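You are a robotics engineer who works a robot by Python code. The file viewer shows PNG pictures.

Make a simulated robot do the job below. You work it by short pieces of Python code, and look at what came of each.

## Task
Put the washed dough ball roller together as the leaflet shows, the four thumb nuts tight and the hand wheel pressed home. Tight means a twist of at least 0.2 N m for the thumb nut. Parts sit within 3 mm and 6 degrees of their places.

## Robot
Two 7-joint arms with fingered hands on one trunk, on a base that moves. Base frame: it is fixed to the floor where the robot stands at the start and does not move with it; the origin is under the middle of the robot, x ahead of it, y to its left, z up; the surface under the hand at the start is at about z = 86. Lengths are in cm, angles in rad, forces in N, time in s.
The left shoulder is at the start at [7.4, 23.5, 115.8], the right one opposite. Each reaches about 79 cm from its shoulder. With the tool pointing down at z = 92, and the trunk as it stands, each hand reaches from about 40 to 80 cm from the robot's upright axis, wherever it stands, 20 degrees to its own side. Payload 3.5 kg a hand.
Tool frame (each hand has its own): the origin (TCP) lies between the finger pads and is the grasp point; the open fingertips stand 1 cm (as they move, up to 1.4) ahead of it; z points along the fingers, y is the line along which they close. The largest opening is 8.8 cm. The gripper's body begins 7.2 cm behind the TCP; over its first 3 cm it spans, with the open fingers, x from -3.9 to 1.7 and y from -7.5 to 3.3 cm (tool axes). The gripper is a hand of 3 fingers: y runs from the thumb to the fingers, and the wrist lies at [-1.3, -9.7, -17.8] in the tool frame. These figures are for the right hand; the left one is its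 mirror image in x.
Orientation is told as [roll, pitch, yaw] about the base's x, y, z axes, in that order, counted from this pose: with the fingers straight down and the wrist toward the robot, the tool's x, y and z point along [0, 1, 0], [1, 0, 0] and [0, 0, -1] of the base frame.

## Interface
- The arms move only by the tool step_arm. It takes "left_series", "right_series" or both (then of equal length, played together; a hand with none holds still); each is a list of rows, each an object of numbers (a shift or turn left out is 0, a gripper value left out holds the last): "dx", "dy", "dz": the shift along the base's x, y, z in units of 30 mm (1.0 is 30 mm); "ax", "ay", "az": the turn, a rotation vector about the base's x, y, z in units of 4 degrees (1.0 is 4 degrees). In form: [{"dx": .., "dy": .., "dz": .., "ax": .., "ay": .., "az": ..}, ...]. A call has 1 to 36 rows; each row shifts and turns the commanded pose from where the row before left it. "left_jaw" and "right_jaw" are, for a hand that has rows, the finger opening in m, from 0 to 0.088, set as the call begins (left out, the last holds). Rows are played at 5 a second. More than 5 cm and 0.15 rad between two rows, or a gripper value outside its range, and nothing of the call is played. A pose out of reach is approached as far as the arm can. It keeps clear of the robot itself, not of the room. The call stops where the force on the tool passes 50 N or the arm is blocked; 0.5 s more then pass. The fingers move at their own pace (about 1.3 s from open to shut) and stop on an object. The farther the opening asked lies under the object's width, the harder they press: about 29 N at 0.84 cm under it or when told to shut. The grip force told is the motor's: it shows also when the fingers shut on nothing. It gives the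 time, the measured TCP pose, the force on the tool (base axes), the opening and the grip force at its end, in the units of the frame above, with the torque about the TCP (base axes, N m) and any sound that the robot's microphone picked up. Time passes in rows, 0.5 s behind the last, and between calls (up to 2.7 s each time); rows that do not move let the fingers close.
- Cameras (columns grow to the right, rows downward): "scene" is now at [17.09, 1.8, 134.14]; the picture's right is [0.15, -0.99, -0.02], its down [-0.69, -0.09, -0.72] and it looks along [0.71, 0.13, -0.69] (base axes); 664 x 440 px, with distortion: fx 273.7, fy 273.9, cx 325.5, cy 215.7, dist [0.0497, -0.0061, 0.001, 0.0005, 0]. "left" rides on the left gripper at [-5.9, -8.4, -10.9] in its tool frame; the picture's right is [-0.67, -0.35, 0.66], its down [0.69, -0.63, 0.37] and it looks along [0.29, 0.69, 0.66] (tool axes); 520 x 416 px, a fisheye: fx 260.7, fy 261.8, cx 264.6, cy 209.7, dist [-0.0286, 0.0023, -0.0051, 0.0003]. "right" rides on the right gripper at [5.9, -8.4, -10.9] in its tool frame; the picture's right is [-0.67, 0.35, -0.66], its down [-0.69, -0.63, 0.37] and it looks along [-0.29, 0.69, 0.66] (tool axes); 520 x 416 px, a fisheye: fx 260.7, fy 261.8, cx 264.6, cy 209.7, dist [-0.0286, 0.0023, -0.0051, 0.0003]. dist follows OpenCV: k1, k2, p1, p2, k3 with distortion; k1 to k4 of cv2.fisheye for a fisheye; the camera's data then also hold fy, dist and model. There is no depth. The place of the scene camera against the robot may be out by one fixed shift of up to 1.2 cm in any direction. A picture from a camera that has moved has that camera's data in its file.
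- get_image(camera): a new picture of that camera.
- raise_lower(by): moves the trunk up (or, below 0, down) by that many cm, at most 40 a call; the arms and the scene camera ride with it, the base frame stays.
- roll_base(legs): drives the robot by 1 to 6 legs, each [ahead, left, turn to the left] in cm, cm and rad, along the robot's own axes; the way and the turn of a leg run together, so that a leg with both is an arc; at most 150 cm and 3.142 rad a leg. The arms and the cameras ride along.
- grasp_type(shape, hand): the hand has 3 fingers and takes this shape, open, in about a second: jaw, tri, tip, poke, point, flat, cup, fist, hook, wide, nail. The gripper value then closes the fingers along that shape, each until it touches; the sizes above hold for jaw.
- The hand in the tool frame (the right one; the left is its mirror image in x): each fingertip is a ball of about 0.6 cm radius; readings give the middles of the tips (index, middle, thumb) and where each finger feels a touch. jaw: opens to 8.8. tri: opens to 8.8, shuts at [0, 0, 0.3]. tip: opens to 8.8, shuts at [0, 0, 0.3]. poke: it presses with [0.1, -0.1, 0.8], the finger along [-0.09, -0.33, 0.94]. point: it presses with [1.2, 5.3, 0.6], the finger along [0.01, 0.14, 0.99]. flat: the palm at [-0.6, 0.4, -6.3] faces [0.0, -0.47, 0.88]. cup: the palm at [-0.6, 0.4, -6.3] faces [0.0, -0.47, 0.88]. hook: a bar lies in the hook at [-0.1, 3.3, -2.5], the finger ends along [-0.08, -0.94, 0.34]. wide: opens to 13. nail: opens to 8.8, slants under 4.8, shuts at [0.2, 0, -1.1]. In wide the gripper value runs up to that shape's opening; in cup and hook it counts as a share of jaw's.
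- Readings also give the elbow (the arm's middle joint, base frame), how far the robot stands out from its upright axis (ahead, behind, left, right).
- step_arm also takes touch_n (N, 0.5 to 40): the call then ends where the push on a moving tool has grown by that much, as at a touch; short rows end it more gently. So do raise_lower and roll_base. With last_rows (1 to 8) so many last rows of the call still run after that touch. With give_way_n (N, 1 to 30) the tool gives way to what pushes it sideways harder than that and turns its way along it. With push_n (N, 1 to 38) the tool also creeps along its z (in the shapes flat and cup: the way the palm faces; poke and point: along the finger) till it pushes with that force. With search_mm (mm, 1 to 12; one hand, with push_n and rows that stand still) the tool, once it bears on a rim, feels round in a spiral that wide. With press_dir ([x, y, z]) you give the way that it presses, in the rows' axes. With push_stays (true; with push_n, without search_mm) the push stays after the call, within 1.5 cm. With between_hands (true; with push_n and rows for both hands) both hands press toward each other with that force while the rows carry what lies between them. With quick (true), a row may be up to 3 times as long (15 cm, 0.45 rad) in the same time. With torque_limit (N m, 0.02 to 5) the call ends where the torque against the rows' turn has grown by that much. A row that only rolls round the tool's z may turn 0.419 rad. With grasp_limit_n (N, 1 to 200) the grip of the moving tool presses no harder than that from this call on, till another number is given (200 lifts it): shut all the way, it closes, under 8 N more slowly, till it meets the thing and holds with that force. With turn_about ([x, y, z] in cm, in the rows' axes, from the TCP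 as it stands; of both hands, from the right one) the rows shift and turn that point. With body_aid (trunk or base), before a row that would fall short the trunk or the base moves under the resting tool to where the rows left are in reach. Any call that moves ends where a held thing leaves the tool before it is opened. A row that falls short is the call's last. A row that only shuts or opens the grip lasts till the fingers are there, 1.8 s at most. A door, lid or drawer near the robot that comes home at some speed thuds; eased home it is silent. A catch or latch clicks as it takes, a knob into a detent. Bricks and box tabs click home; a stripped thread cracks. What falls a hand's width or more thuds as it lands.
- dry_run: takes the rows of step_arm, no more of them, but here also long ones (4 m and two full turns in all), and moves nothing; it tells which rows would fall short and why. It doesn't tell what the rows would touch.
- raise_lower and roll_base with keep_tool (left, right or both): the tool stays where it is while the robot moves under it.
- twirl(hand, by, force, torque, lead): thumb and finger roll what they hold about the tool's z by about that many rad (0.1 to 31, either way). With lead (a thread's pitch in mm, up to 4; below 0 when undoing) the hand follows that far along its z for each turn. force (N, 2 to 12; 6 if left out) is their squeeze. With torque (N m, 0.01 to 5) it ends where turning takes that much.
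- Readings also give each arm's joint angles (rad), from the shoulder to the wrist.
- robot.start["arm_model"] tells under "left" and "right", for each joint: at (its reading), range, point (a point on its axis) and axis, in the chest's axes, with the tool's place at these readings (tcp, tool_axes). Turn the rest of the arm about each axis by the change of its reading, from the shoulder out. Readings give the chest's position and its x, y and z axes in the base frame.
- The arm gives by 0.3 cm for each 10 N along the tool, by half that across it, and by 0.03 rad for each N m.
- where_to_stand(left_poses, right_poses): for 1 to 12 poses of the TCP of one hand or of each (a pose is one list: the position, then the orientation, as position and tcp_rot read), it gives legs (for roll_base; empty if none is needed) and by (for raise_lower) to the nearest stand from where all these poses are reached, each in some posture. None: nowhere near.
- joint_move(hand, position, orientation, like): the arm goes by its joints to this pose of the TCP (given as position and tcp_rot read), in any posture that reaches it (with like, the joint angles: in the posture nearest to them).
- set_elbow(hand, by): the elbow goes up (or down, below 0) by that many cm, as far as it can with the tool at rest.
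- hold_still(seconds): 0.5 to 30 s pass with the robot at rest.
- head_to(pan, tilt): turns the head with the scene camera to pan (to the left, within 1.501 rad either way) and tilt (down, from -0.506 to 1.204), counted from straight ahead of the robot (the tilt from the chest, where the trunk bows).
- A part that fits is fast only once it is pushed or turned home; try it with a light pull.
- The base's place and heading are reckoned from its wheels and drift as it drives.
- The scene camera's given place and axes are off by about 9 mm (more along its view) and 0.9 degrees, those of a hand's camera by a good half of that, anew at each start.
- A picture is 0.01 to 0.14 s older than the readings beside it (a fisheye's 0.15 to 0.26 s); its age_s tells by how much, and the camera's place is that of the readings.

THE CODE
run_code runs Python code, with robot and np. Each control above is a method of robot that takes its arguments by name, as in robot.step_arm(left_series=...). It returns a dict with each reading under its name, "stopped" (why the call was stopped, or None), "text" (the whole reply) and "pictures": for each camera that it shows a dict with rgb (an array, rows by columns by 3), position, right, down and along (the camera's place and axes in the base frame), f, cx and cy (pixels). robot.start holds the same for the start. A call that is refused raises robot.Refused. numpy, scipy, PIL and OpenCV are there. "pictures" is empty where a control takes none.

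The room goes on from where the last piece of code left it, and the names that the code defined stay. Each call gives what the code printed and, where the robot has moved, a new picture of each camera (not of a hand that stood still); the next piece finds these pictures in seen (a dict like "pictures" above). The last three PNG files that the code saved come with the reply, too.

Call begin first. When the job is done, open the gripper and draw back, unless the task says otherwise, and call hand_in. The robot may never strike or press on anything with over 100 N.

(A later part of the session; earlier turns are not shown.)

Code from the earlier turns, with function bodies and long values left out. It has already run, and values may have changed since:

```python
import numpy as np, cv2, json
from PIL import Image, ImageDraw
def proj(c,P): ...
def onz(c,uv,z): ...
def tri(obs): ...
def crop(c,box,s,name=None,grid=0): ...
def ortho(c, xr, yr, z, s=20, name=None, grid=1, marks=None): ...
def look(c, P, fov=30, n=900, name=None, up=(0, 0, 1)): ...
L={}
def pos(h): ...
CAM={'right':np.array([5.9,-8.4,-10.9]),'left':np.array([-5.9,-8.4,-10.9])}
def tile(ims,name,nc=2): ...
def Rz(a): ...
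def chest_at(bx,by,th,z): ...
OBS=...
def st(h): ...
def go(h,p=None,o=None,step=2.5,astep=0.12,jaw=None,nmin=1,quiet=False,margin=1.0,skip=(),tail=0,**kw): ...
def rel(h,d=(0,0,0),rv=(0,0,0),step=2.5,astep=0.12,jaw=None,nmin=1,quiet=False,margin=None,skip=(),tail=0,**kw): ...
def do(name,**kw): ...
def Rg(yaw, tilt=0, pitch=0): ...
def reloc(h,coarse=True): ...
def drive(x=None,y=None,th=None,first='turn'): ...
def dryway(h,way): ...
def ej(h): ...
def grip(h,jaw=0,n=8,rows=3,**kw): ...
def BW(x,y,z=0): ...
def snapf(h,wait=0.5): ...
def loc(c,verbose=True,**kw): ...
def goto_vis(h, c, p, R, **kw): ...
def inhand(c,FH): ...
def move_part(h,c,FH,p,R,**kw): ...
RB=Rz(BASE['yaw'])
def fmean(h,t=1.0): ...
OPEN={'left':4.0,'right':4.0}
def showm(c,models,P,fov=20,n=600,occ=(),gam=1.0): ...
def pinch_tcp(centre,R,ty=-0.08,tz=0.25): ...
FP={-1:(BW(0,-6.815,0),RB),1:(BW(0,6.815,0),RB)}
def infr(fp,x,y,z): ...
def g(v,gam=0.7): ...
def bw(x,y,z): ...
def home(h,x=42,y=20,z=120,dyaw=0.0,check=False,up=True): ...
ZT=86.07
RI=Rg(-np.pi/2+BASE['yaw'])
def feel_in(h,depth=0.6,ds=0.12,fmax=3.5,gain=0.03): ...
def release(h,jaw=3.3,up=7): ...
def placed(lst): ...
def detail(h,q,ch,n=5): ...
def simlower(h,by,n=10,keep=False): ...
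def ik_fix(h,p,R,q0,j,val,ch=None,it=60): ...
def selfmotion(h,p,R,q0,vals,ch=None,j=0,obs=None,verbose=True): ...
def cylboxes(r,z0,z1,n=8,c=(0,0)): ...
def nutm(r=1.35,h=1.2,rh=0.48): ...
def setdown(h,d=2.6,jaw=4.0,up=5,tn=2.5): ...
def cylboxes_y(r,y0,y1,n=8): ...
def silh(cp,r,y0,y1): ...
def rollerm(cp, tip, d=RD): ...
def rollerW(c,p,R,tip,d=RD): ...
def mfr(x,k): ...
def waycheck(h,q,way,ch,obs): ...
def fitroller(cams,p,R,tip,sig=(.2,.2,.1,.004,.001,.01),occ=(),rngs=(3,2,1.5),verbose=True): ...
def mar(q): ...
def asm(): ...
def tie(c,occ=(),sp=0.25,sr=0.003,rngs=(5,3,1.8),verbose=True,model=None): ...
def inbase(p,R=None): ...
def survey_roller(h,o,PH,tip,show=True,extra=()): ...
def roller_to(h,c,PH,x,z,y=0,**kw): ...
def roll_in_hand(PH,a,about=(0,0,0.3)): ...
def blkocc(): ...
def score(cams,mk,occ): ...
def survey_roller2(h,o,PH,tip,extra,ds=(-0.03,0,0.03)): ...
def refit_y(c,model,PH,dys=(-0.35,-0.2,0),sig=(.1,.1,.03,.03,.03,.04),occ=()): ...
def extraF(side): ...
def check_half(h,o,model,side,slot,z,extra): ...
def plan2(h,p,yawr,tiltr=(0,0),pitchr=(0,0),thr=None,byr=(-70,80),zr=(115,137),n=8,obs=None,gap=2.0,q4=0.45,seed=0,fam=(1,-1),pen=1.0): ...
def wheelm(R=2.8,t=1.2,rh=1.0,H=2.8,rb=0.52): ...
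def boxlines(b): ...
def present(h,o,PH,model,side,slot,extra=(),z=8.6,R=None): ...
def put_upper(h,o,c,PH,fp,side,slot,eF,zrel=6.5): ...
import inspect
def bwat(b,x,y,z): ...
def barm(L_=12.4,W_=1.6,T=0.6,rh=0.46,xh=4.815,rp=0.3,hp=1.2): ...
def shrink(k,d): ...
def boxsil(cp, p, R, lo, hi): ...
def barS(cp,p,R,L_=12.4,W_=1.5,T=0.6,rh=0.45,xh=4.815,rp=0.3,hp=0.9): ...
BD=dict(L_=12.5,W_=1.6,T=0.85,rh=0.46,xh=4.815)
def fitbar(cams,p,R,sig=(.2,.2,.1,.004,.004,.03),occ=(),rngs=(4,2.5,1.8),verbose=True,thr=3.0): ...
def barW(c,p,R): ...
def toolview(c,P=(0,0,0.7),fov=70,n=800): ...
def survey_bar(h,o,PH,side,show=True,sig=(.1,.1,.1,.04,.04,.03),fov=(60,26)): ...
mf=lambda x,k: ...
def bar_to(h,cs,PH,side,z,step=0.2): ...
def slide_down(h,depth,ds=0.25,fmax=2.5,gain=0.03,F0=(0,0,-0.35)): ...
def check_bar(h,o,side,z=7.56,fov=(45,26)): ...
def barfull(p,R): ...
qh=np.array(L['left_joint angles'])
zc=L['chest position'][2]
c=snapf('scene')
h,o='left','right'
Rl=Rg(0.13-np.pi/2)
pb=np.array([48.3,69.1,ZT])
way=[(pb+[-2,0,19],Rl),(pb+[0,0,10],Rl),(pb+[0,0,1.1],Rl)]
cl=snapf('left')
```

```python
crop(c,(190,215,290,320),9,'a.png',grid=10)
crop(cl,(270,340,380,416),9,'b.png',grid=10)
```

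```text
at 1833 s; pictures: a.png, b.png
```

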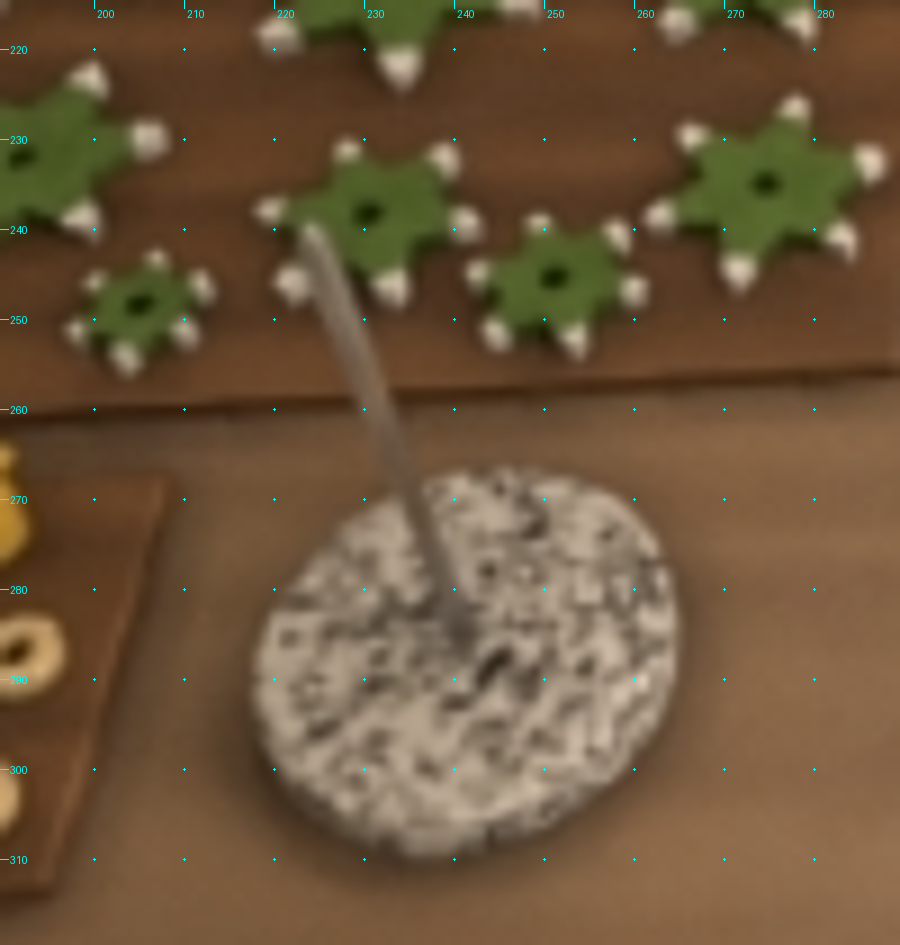

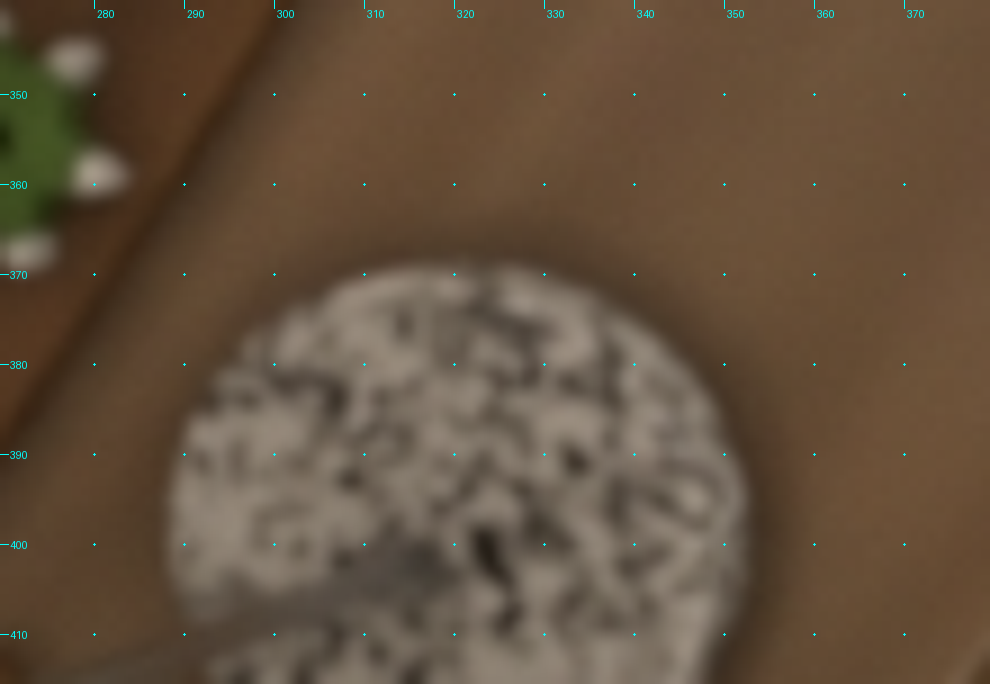

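```python
P,e=tri([(c,(241,285.5)),(cl,(316,403))]); print(P,e)
for z in (98,100,102,104,106): print(z,proj(c,[np.r_[P[:2],z]]))
```

```text
[38.51 84.84 88.74] [array([-0., -0.]), array([ 0.1, -0. ])]
98 [[232.78 264.46]]
100 [[230.79 259.39]]
102 [[228.71 254.09]]
104 [[226.54 248.57]]
106 [[224.26 242.8 ]]
at 1833 s; pictures: none, as the robot has not moved
```

```python
OBS['star']=(np.array([38.5,84.8,96.8]),np.eye(3),np.array([.8,.8,10.8])); OBS['disc']=(np.array([38.5,84.8,87.4]),np.eye(3),np.array([5.3,5.3,1.5]))
qs=dryway('left',way)
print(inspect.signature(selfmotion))
selfmotion('left',pb+[0,0,1.1],Rl,qs[-1],np.arange(0.3,2.0,0.25),j=0)
qr=np.array(L['right_joint angles']); Rr=Rg(0.13+np.pi/2)
for b in [(-5,45,0.3),(0,40,0.7),(0,35,1.0),(-5,55,0.3),(-5,50,0.6),(0,25,0.9)]:
    ch=chest_at(*b,zc)
    w=waycheck('right',qr,[(bwat(b,45,-20,117),Rg(b[2])),(pb+[-3,-3,18],Rr),(pb+[0,0,10],Rr),(pb+[0,0,1.1],Rr)],ch,OBS)
    print(b,w[:4],w[4][-1],'left home',bwat(b,45,20,117))
```

```text
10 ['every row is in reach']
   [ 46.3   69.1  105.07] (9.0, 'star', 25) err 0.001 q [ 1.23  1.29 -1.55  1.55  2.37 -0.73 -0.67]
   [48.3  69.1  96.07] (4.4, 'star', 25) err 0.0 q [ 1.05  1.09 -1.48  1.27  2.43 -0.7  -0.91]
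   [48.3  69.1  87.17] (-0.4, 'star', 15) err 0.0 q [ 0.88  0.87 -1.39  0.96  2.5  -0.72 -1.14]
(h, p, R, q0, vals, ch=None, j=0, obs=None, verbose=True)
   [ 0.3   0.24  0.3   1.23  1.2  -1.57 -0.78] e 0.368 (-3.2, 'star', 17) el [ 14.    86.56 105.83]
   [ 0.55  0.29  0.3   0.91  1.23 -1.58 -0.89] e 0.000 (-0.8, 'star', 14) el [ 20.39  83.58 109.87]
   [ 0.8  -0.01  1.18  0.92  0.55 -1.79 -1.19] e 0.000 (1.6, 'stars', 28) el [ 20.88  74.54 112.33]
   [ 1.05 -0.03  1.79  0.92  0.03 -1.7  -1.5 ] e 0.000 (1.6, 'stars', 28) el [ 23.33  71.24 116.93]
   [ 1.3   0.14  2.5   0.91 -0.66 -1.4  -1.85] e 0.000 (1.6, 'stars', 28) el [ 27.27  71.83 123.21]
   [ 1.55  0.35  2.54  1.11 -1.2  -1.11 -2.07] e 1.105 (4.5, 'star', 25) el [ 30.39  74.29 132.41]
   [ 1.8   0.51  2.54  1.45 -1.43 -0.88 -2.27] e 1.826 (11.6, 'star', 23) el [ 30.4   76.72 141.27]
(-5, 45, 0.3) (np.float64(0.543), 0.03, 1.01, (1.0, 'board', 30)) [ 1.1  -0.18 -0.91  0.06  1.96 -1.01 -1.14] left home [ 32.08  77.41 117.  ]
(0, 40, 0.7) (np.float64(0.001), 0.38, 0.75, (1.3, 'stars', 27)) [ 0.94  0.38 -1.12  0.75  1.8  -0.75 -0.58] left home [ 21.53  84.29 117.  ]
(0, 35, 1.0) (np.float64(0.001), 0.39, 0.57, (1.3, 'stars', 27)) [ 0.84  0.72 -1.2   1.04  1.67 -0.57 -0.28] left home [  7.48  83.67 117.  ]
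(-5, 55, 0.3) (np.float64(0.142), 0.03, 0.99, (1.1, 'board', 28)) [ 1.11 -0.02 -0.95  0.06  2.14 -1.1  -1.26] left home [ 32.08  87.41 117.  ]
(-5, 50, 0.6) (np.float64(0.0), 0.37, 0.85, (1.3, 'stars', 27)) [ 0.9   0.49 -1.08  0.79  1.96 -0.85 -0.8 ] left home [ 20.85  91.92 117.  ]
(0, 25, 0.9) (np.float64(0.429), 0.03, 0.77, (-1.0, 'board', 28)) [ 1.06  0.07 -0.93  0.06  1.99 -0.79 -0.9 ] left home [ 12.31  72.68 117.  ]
at 1833 s; pictures: scene
```

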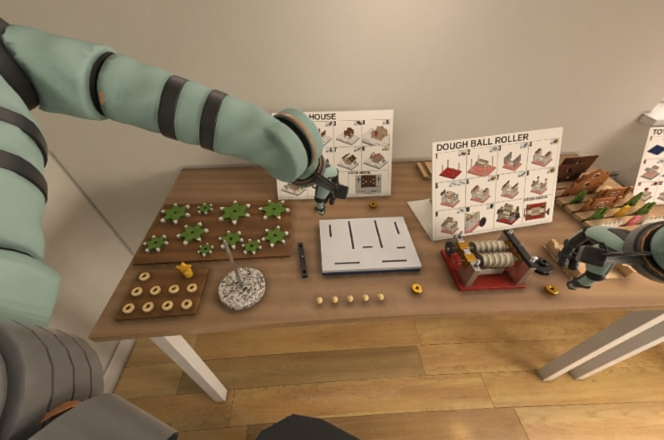

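```python
h,o='right','left'
drive(0,40,0.7,first='move'); reloc('right'); do('head_to',pan=-0.2,tilt=0.8)
way=[(pb+[-3,-3,18],Rr),(pb+[0,0,10],Rr),(pb+[0,0,1.1],Rr)]
dryway(h,way);
```

```text
base [-0.17 39.95  0.7 ] gap 9.7 None
locate: few points 0
9 ['every row is in reach']
   [ 45.3   66.1  104.07] (14.7, 'star', 23) err 0.0 q [ 1.12  0.83 -1.21  1.55  1.65 -0.91  0.15]
   [48.3  69.1  96.07] (7.4, 'stars', 29) err 0.0 q [ 1.04  0.61 -1.19  1.14  1.72 -0.83 -0.2 ]
   [48.3  69.1  87.17] (1.3, 'stars', 27) err 0.0 q [ 0.93  0.4  -1.13  0.78  1.79 -0.74 -0.56]
at 1840 s; pictures: scene, right, left
```

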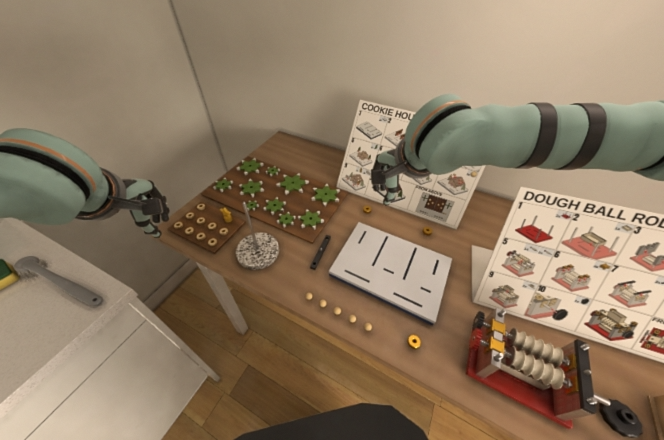

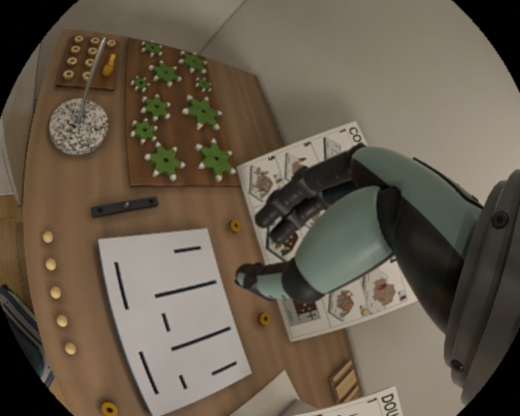

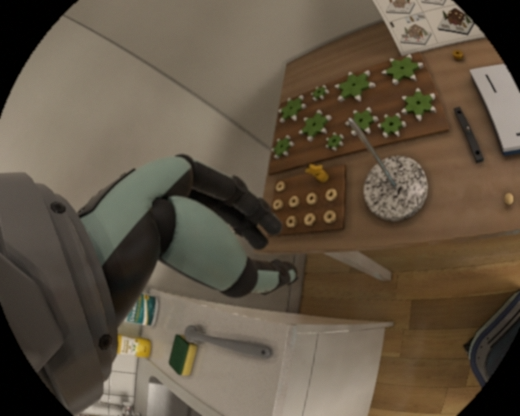

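```python
do('head_to',pan=-0.6,tilt=0.75); reloc('scene')
go(h,*way[0],quiet=True,jaw=2.8); OPEN[h]=2.8; c1=snapf(h)
go(h,pb+[0,0,7],Rr,step=1.5); c2=snapf(h); ej(h)
tile([g(look(c,pb,55,700),0.6) for c in (c1,c2)],'a.png')
```

```text
reloc scene n 199 rms 0.08 [-0.28  0.46  0.12] [-0.25  0.08  0.41]
W [-0.4939, 0.5974, -0.0366] base [-0.44 40.34  0.71]
right p [48.3  69.15 92.97] rpy [0.002, 0.0, 1.698] F [0.5, 0.6, -0.2] T [0.01, -0.03, -0.01] w 2.91 gf 0.1 cl (4.8, 'stars', 29)
   q [0.981, 0.572, -1.159, 1.07, 1.71, -0.799, -0.288] elbow [ 43.    33.14 119.85]
at 1847 s; pictures: scene, right, a.png
```

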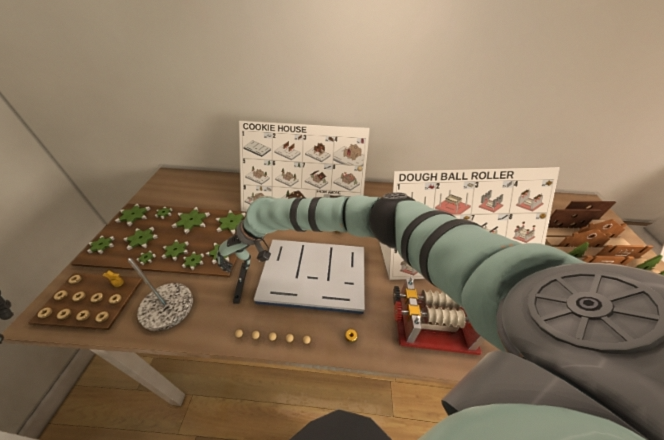

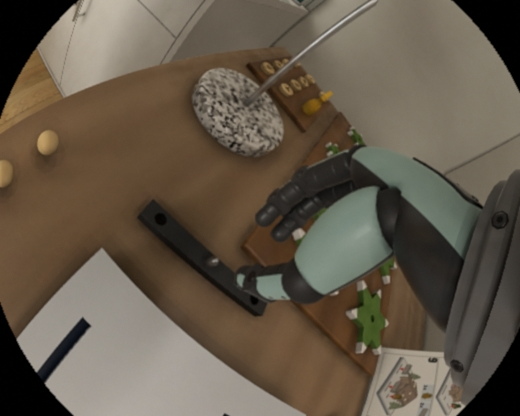

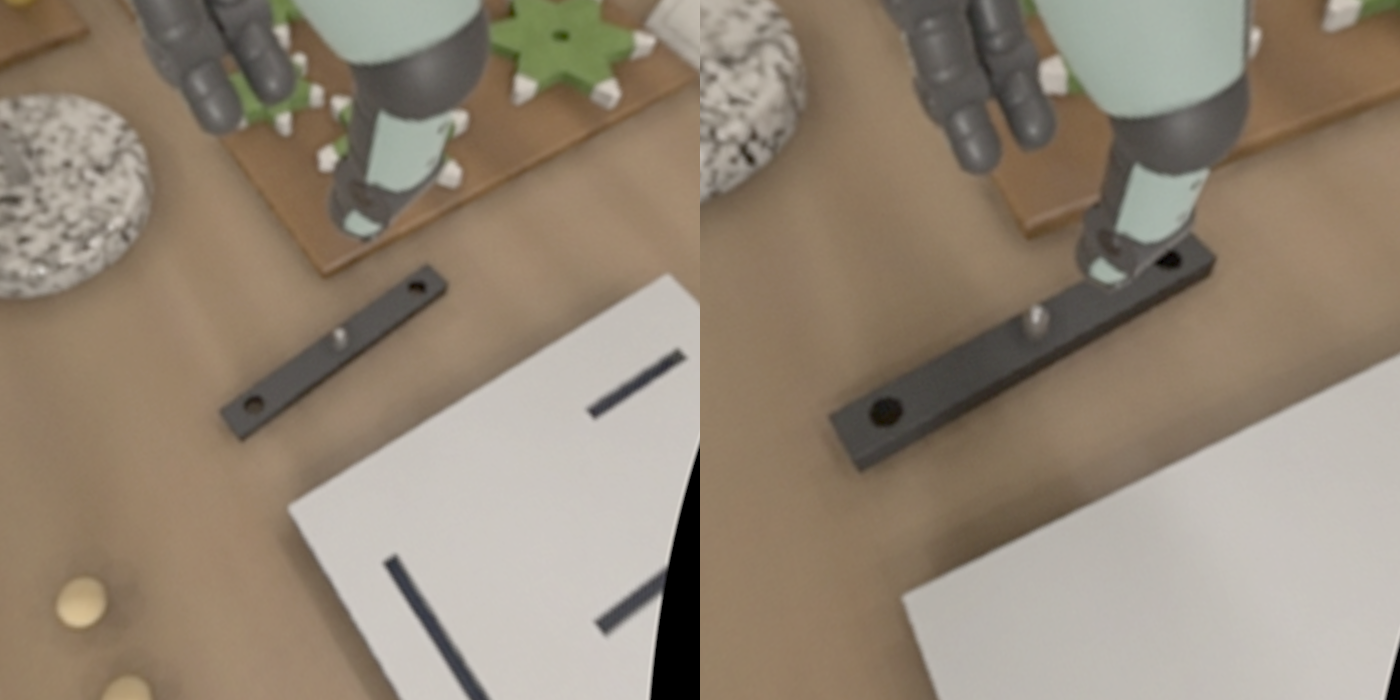

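```python
v1,v2=[look(c,pb,55,700) for c in (c1,c2)]
pN=tri([(v1,(254,405)),(v2,(186,411))]); pF=tri([(v1,(417,287)),(v2,(468,258))]); print(pN,pF)
pN,pF=onz(v2,[(186,411),(468,258)],ZT+0.85); pB=(pN+pF)/2; pB[2]=ZT; RBp=Rz(np.arctan2(*(pF-pN)[1::-1]))
BD['T']=0.9
pB,RBp=fitbar([c1,c2],pB,RBp,sig=(.3,.3,.15,.004,.004,.03)); print(pB,RBp[:,0])
yaw=np.arctan2(RBp[1,0],RBp[0,0])+np.pi/2; R=Rg(yaw)
goto_vis(h,c2,np.r_[pinch_tcp(pB,R,ty=-0.03)[:2],pB[2]+2.6],R,jaw=2.8,step=0.6,margin=0.5)
c4=snapf(h); p4,R4=fitbar([c2,c4],pB,RBp,sig=(.2,.2,.1,.004,.004,.03)); print(c4['R'].T@(p4-c4['tcp']))
showm(c4,[barW(c4,p4,R4)],pB,60,900,gam=.5).save('a.png')
```

```text
(array([43.16, 68.7 , 86.89]), [array([ 0.5, -2.6]), array([-1.4,  4. ])]) (array([51.98, 69.15, 88.45]), [array([1.2, 0.1]), array([-1.9, -0.2])])
mfit n 473 of 499 med|r| 0.40 x [-0.224, -0.182, 0.191, 0.0, 0.001, -0.0]
[47.84 69.22 86.26] [ 0.99  0.13 -0.  ]
right p [47.95 69.27 88.84] rpy [-0.001, 0.003, 1.704] F [0.8, 0.6, 0.1] T [0.01, 0.02, -0.02] w 2.91 gf 0.1 cl (1.8, 'stars', 29)
mfit n 367 of 367 med|r| 0.19 x [0.177, 0.099, -0.186, -0.0, 0.0, 0.002]
[-0.15  0.1   2.78]
at 1850 s; pictures: scene, right, a.png
```

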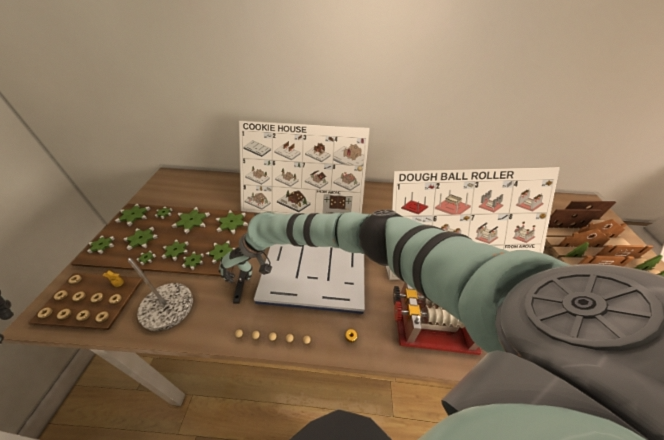

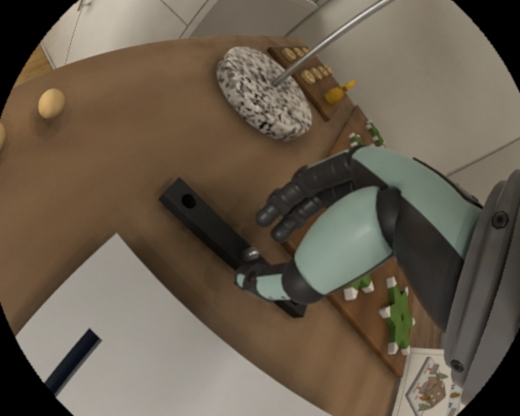

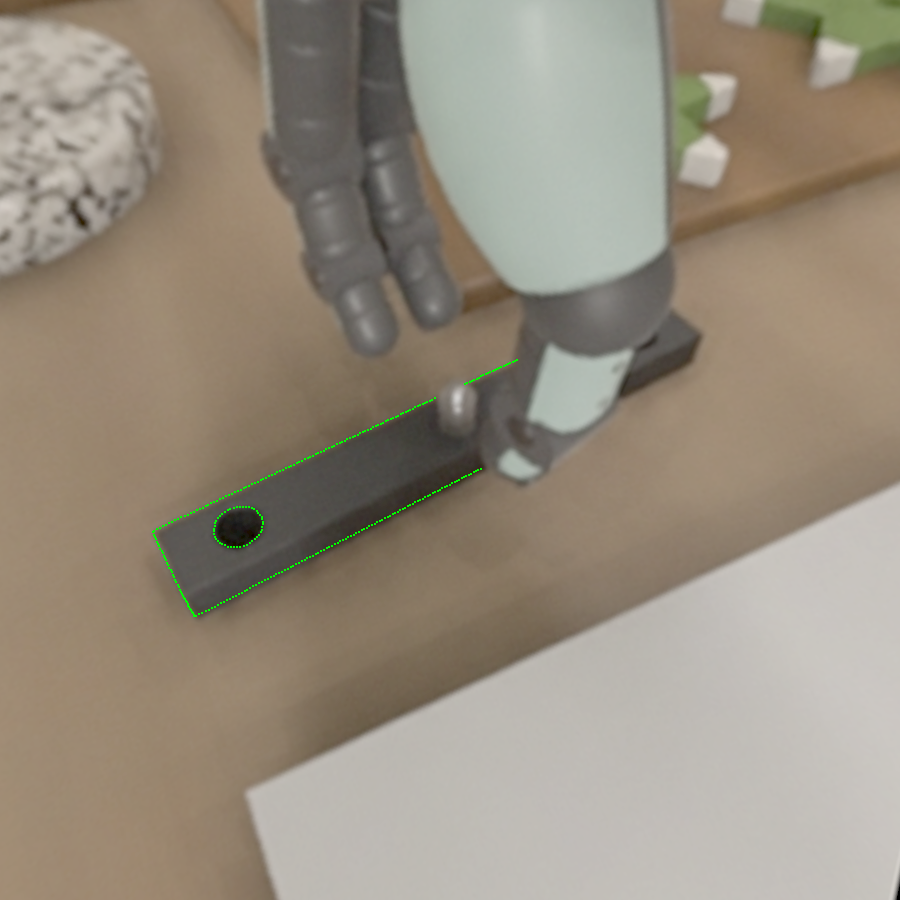

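```python
d=c4['R']@np.array([-0.15,0.13,0]); rel(h,d+[0,0,-0.9],step=0.3,quiet=True)
r=rel(h,(0,0,-1.1),step=0.08,touch_n=2.5); print(fmean(h,1),L.get('right_touch'))
if L['right_mean force'][2]>1.2: rel(h,(0,0,0.05),quiet=True)
grip(h,0,8,6)
c6=snapf(h); p6,R6=fitbar([c6],p4,R4,sig=(.2,.2,.02,.01,.004,.03)); PH=(c6['R'].T@(p6-c6['tcp']),c6['R'].T@R6); print(PH[0])
if L['right_gripper_width']<1.6:
    rel(h,(0,0,1.0),step=0.2); print(fmean(h,3))
c7=snapf(h); p7,R7=fitbar([c7],*inhand(c7,PH),sig=(.1,.1,.1,.05,.05,.03)); PH7=(c7['R'].T@(p7-c7['tcp']),c7['R'].T@R7); print(PH7, L['right_gripper_width'],L.get('right_touch'))
tile([showm(c6,[barW(c6,p6,R6)],c6['tcp'],60,800,gam=.5),showm(c7,[barW(c7,p7,R7)],c7['tcp'],60,800,gam=.5)],'a.png')
```

```text
>> stopped in row 14 (right hand): the force on the tool changed by as much as was asked; the commanded pose now lies on the row's line, as far along as the tool got
right p [47.9  69.22 87.05] rpy [-0.001, 0.003, 1.704] F [-0.5, 0.2, 2.0] T [0.0, 0.06, 0.01] w 2.54 gf 0.0 cl (1.5, 'stars', 29)
[-0.13  0.18  1.05] None
right p [48.15 69.16 87.05] rpy [-0.001, 0.001, 1.704] F [-0.02, 0.47, 1.8] T [0.02, -0.01, -0.03] w 1.22 gf 7.9 cl (1.6, 'stars', 29)
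   tips [[0.65, 1.11, 0.39], [-0.73, 1.23, 0.31], [0.01, -1.29, 0.19]] ['right_touch: [[0.66, 0.84, 0.62], [-0.68, 0.79, 0.25], [-0.04, -0.79, 0.14]]']
mfit n 129 of 131 med|r| 0.39 x [0.106, -0.169, 0.003, 0.001, 0.0, 0.035]
[-0.11 -0.09  0.97]
right p [47.95 69.29 88.07] rpy [-0.003, 0.003, 1.704] F [0.4, 0.8, -0.8] T [-0.01, 0.01, -0.01] w 1.22 gf 8.1 cl (1.5, 'stars', 29)
[ 0.    0.01 -0.25]
mfit n 117 of 132 med|r| 0.18 x [-0.047, 0.002, 0.047, 0.017, 0.016, 0.0]
(array([-0.06, -0.09,  0.93]), array([[-1.  ,  0.04, -0.02],
       [ 0.04,  1.  , -0.02],
       [ 0.02, -0.02, -1.  ]])) 1.17 [[0.71, 0.73, 0.4], [-0.75, 0.83, 0.23], [0.0, -0.93, 0.16]]
at 1863 s; pictures: scene, right, a.png
```

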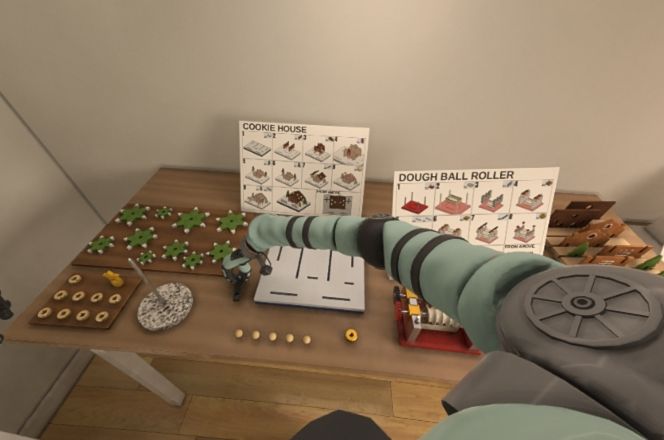

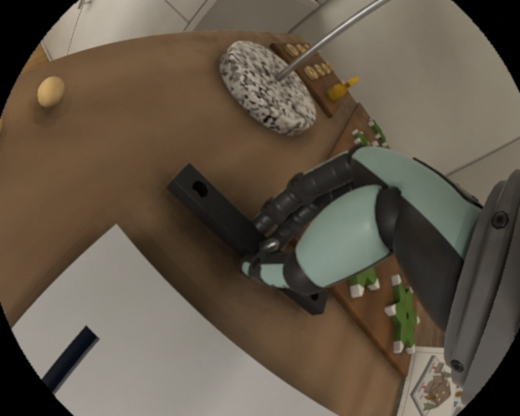

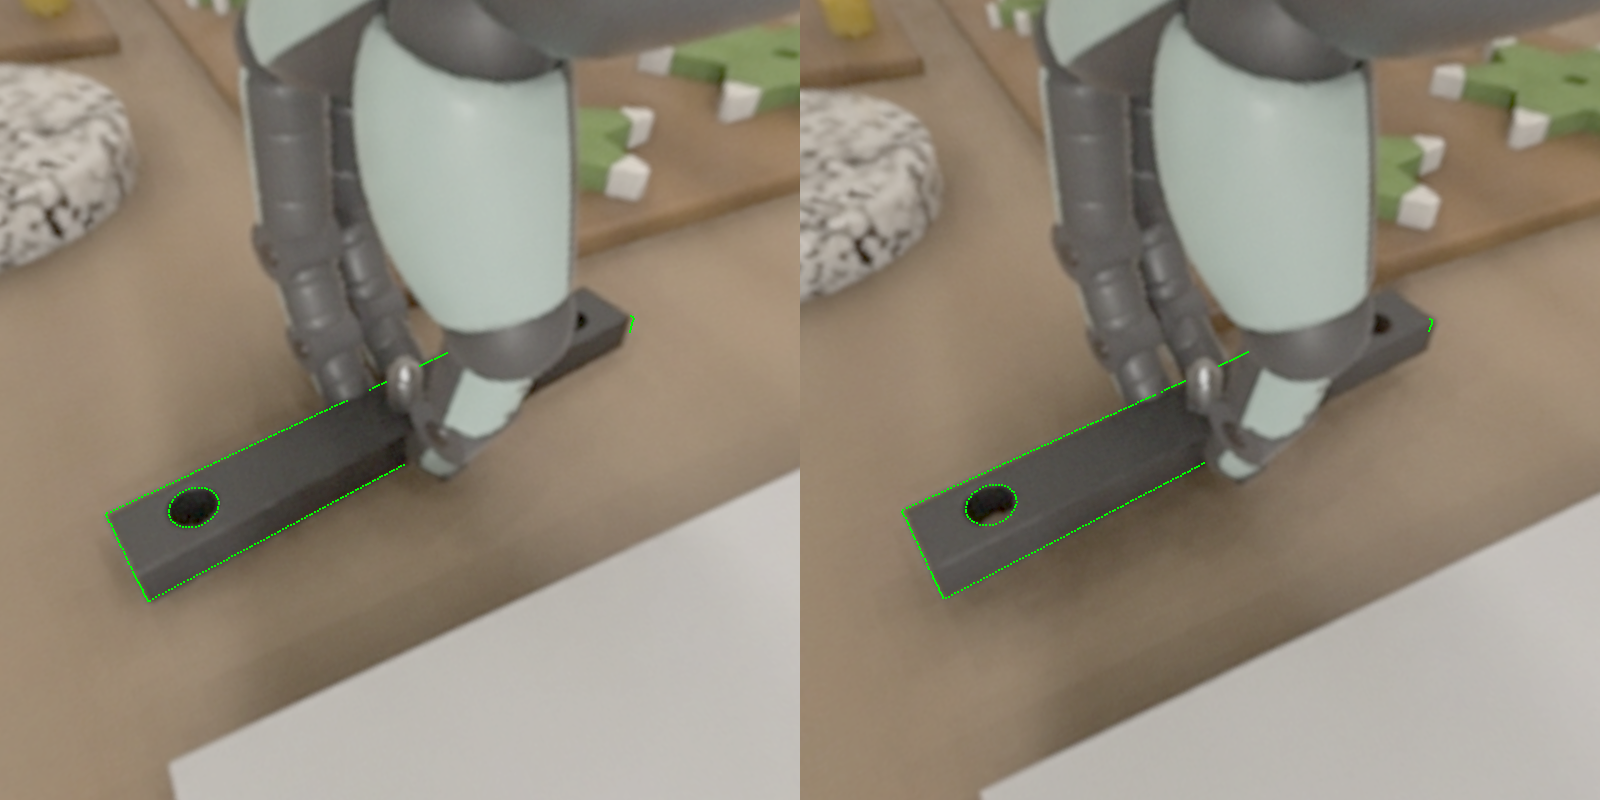

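```python
PH=PH7
rel(h,(0,0,10),step=1.2,margin=0.5,quiet=True)
go(h,bw(48,-19,106),Rg(L['base'][2]+0.6),step=2); ej(h)
drive(0,-14,1.0,first='move'); reloc('right'); st(h); print(L.get('right_touch'))
side=1
Ro=Rg(0.1,0,0.25); cp=infr(FP[side],-22,1.0,17); po=cp-Ro@CAM[o]; print(po)
go(o,po+[-6,2,10],Ro,quiet=True); go(o,po,Ro,step=1.5); ej(o)
```

```text
right p [ 48.32  57.44 105.9 ] rpy [-0.001, -0.005, 1.315] F [0.3, 0.8, -0.6] T [0.0, 0.01, 0.03] w 1.17 gf 8.0 cl (17.2, 'board', 29)
   q [0.991, 1.148, -1.141, 1.906, 1.333, -0.953, 0.744] elbow [ 47.    19.02 129.13]
base [  0.99 -14.25   1.02] gap 9.9 None
reloc right n 57 rms 0.10 [ 0.26 -0.   -0.03] [-0.02 -0.03  0.32]
W [-0.2011, 0.3821, -0.0309] base [  1.37 -14.45   1.02]
right p [ 42.45  16.13 105.98] rpy [-0.002, -0.003, 1.622] F [0.21, -0.01, -0.49] T [0.0, -0.03, -0.01] w 1.17 gf 8.2 cl (9.2, 'pinR', 30)
[[0.77, 0.7, 0.28], [-0.83, 0.78, 0.32], [0.04, -0.78, 0.19]]
[30.94 32.34 95.92]
left p [30.94 32.39 96.  ] rpy [-0.005, -0.247, 0.095] F [-0.4, 0.3, 0.6] T [-0.03, 0.02, 0.02] w 1.93 gf 0.0 cl (6.2, 'gears', 29)
   q [1.377, 0.468, -1.901, 1.162, 1.04, -0.021, 0.696] elbow [ -5.88  27.39 128.21]
at 1877 s; pictures: scene, right, left
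```

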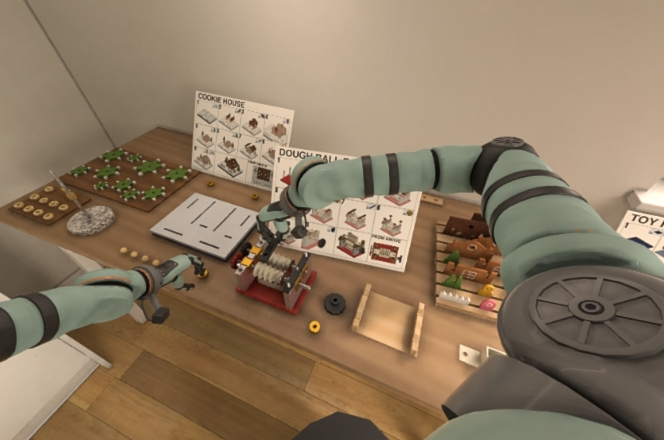

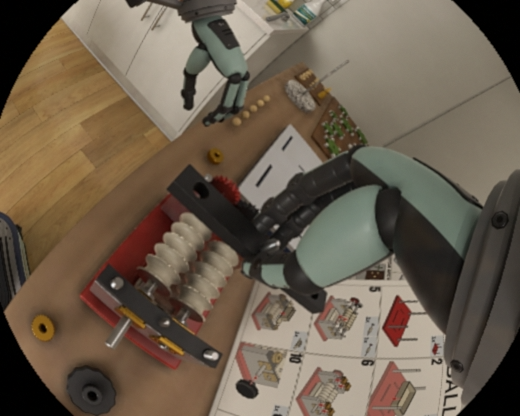

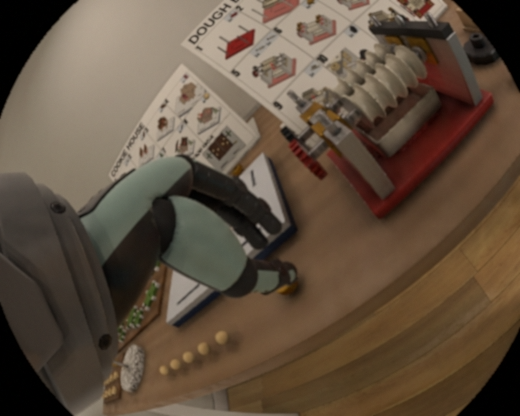

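```python
BD['T']=0.93
c=loc(snapf(h)); Q=RB@(Rz(np.pi) if (RB.T@inhand(c,PH)[1])[0,0]<0 else np.eye(3))
move_part(h,c,PH,BW(0,6.815,16),Q,step=2,quiet=True); c=loc(snapf(h))
move_part(h,c,PH,BW(0,6.815,11),Q,step=0.8)
cs,PH,ends=survey_bar(h,o,PH,side,show=False)
bar_to(h,cs,PH,side,10.0); cs,PH,ends=survey_bar(h,o,PH,side)
```

```text
locate n 57 rms 0.11 dp [ 0.02 -0.06 -0.04] dr(deg) [ 0.05 -0.04 -0.06]
locate n 45 rms 0.13 dp [ 0.07 -0.15 -0.05] dr(deg) [-0.03 -0.07 -0.06]
right p [42.68 25.04 99.44] rpy [-0.018, 0.021, 1.561] F [-1.1, 0.2, 1.1] T [0.0, 0.03, 0.01] w 1.17 gf 7.9 cl (3.4, 'gears', 29)
  holes [-4.74  6.97 10.9 ] [ 4.88  6.89 11.01] roll 0.019 PH [-0.12 -0.04  1.04] F [-0.03, -0.17, 0.12]
  holes [-4.87  6.74  9.97] [4.76 6.66 9.91] roll 0.016 PH [-0.12 -0.06  1.05] F [-0.54, 0.11, -0.85]
at 1885 s; pictures: scene, right, a.png
```

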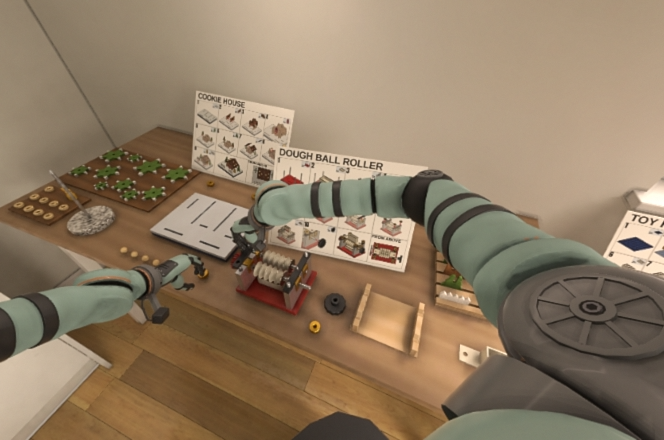

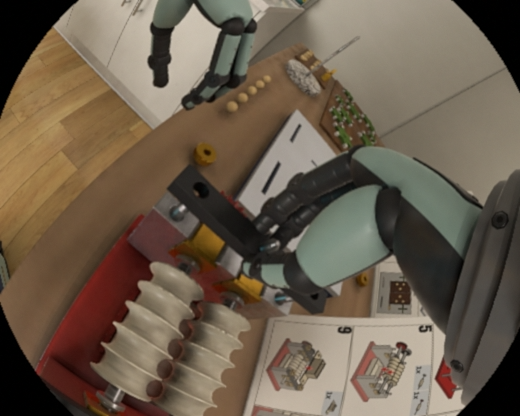

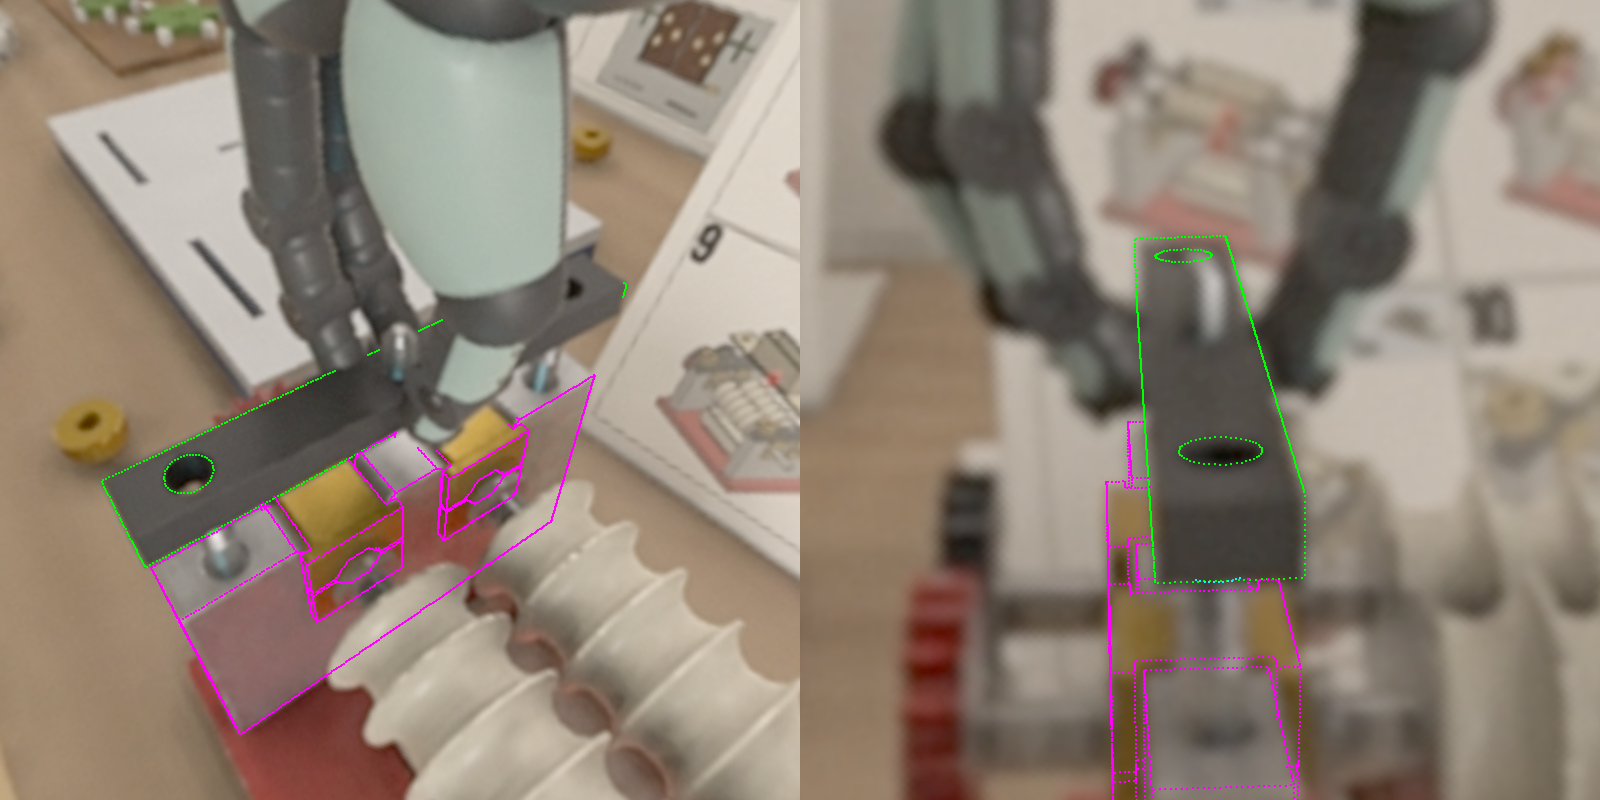

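```python
def bar_to(h,cs,PH,side,z,step=0.2,dx=0.02,dy=0.06):
    Q=RB@(Rz(np.pi) if (RB.T@inhand(cs[0],PH)[1])[0,0]<0 else np.eye(3))
    return move_part(h,cs[0],PH,BW(dx,side*6.815+dy,z),Q,step=step,margin=None,quiet=True)
for z in (9.85,9.8,9.8):
    bar_to(h,cs,PH,side,z); cs,PH,ends=survey_bar(h,o,PH,side,show=False)
    e=np.array([ends[0][:2]-[-4.8,6.875],ends[1][:2]-[4.83,6.875]])
    if np.abs(e).max()<0.06: break
ok=feel_in(h,depth=0.6,fmax=2.0); print(ok)
cs,PH,ends=survey_bar(h,o,PH,side)
```

```text
holes [-4.74  6.92  9.83] [4.89 6.93 9.89] roll 0.009 PH [-0.12 -0.05  1.06] F [0.4, -0.19, -0.44]
  holes [-4.78  6.84  9.81] [4.85 6.92 9.79] roll -0.010 PH [-0.12 -0.05  1.05] F [0.23, -0.02, -0.21]
  d 0.12 dF [-0.03  0.02  0.02]
  d 0.24 dF [-0.04  0.11  0.16]
  d 0.36 dF [0.02 0.09 0.28]
  d 0.48 dF [0.   0.16 0.15]
  d 0.60 dF [ 0.22 -0.02  0.22]
True
  holes [-4.76  6.8   9.41] [4.86 6.93 9.12] roll -0.012 PH [-0.1  -0.08  1.03] F [-0.12, 0.02, -0.27]
at 1899 s; pictures: scene, right, a.png
```

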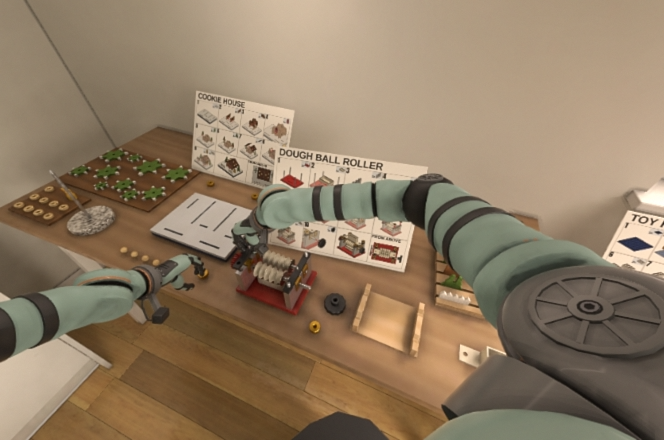

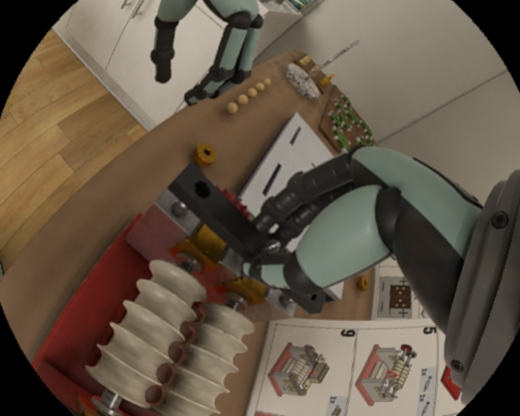

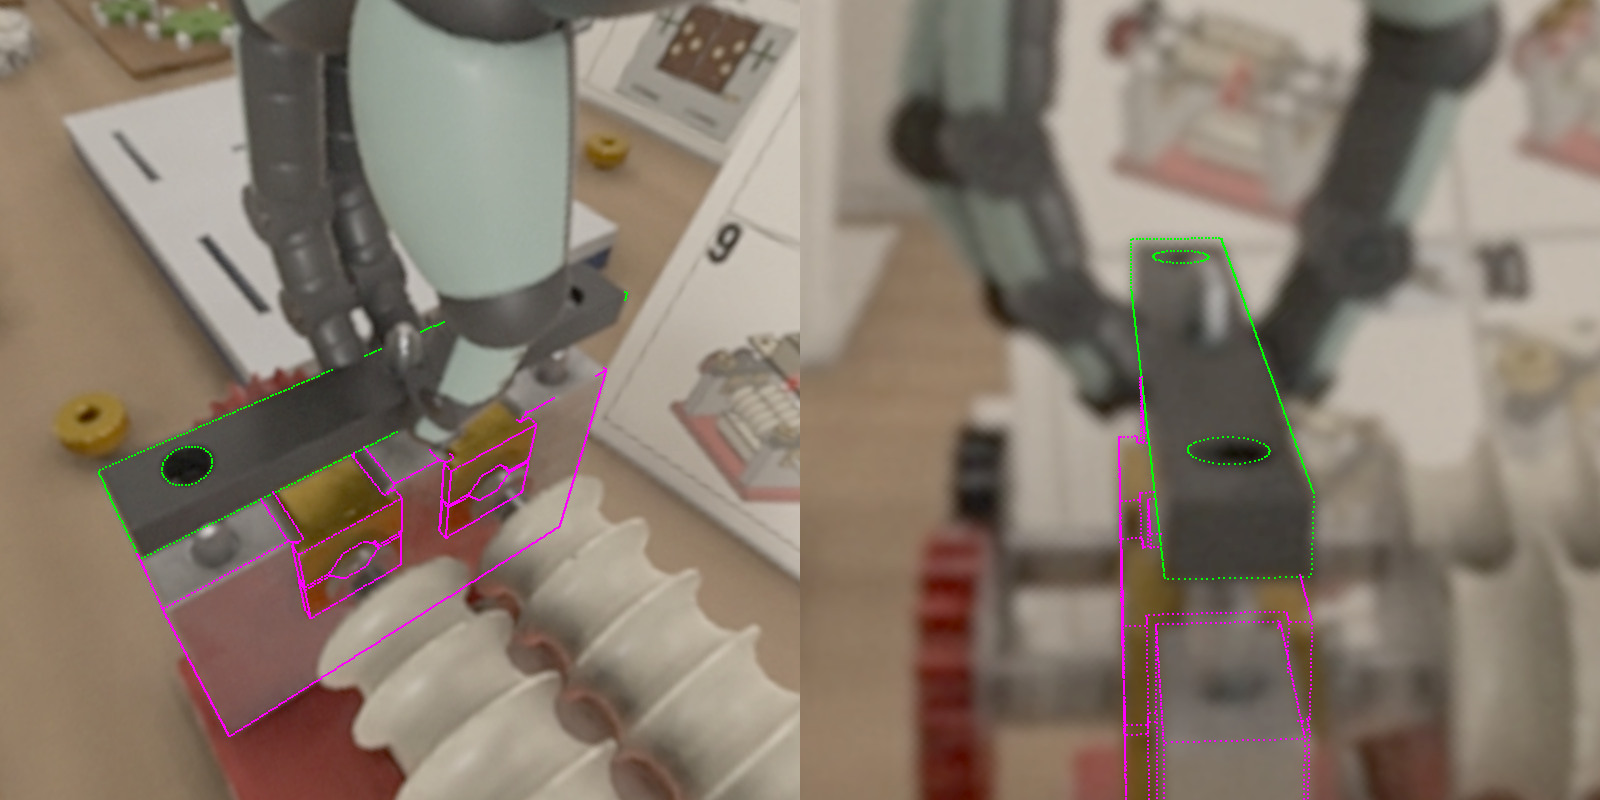

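```python
rel(h,(-0.02,0.05,0),rv=(0,0,-0.013),nmin=2,quiet=True)
cs,PH,ends=survey_bar(h,o,PH,side,show=False)
rel(h,(0,0,-0.12),step=0.06,quiet=True)
cs,PH,ends=survey_bar(h,o,PH,side)
```

```text
holes [-4.75  6.84  9.17] [4.88 6.89 9.27] roll -0.018 PH [-0.11 -0.08  1.07] F [0.06, 0.26, -0.49]
  holes [-4.8   6.84  9.08] [4.83 6.89 9.19] roll -0.016 PH [-0.12 -0.07  1.08] F [-0.07, 0.02, -0.27]
at 1901 s; pictures: scene, a.png
```

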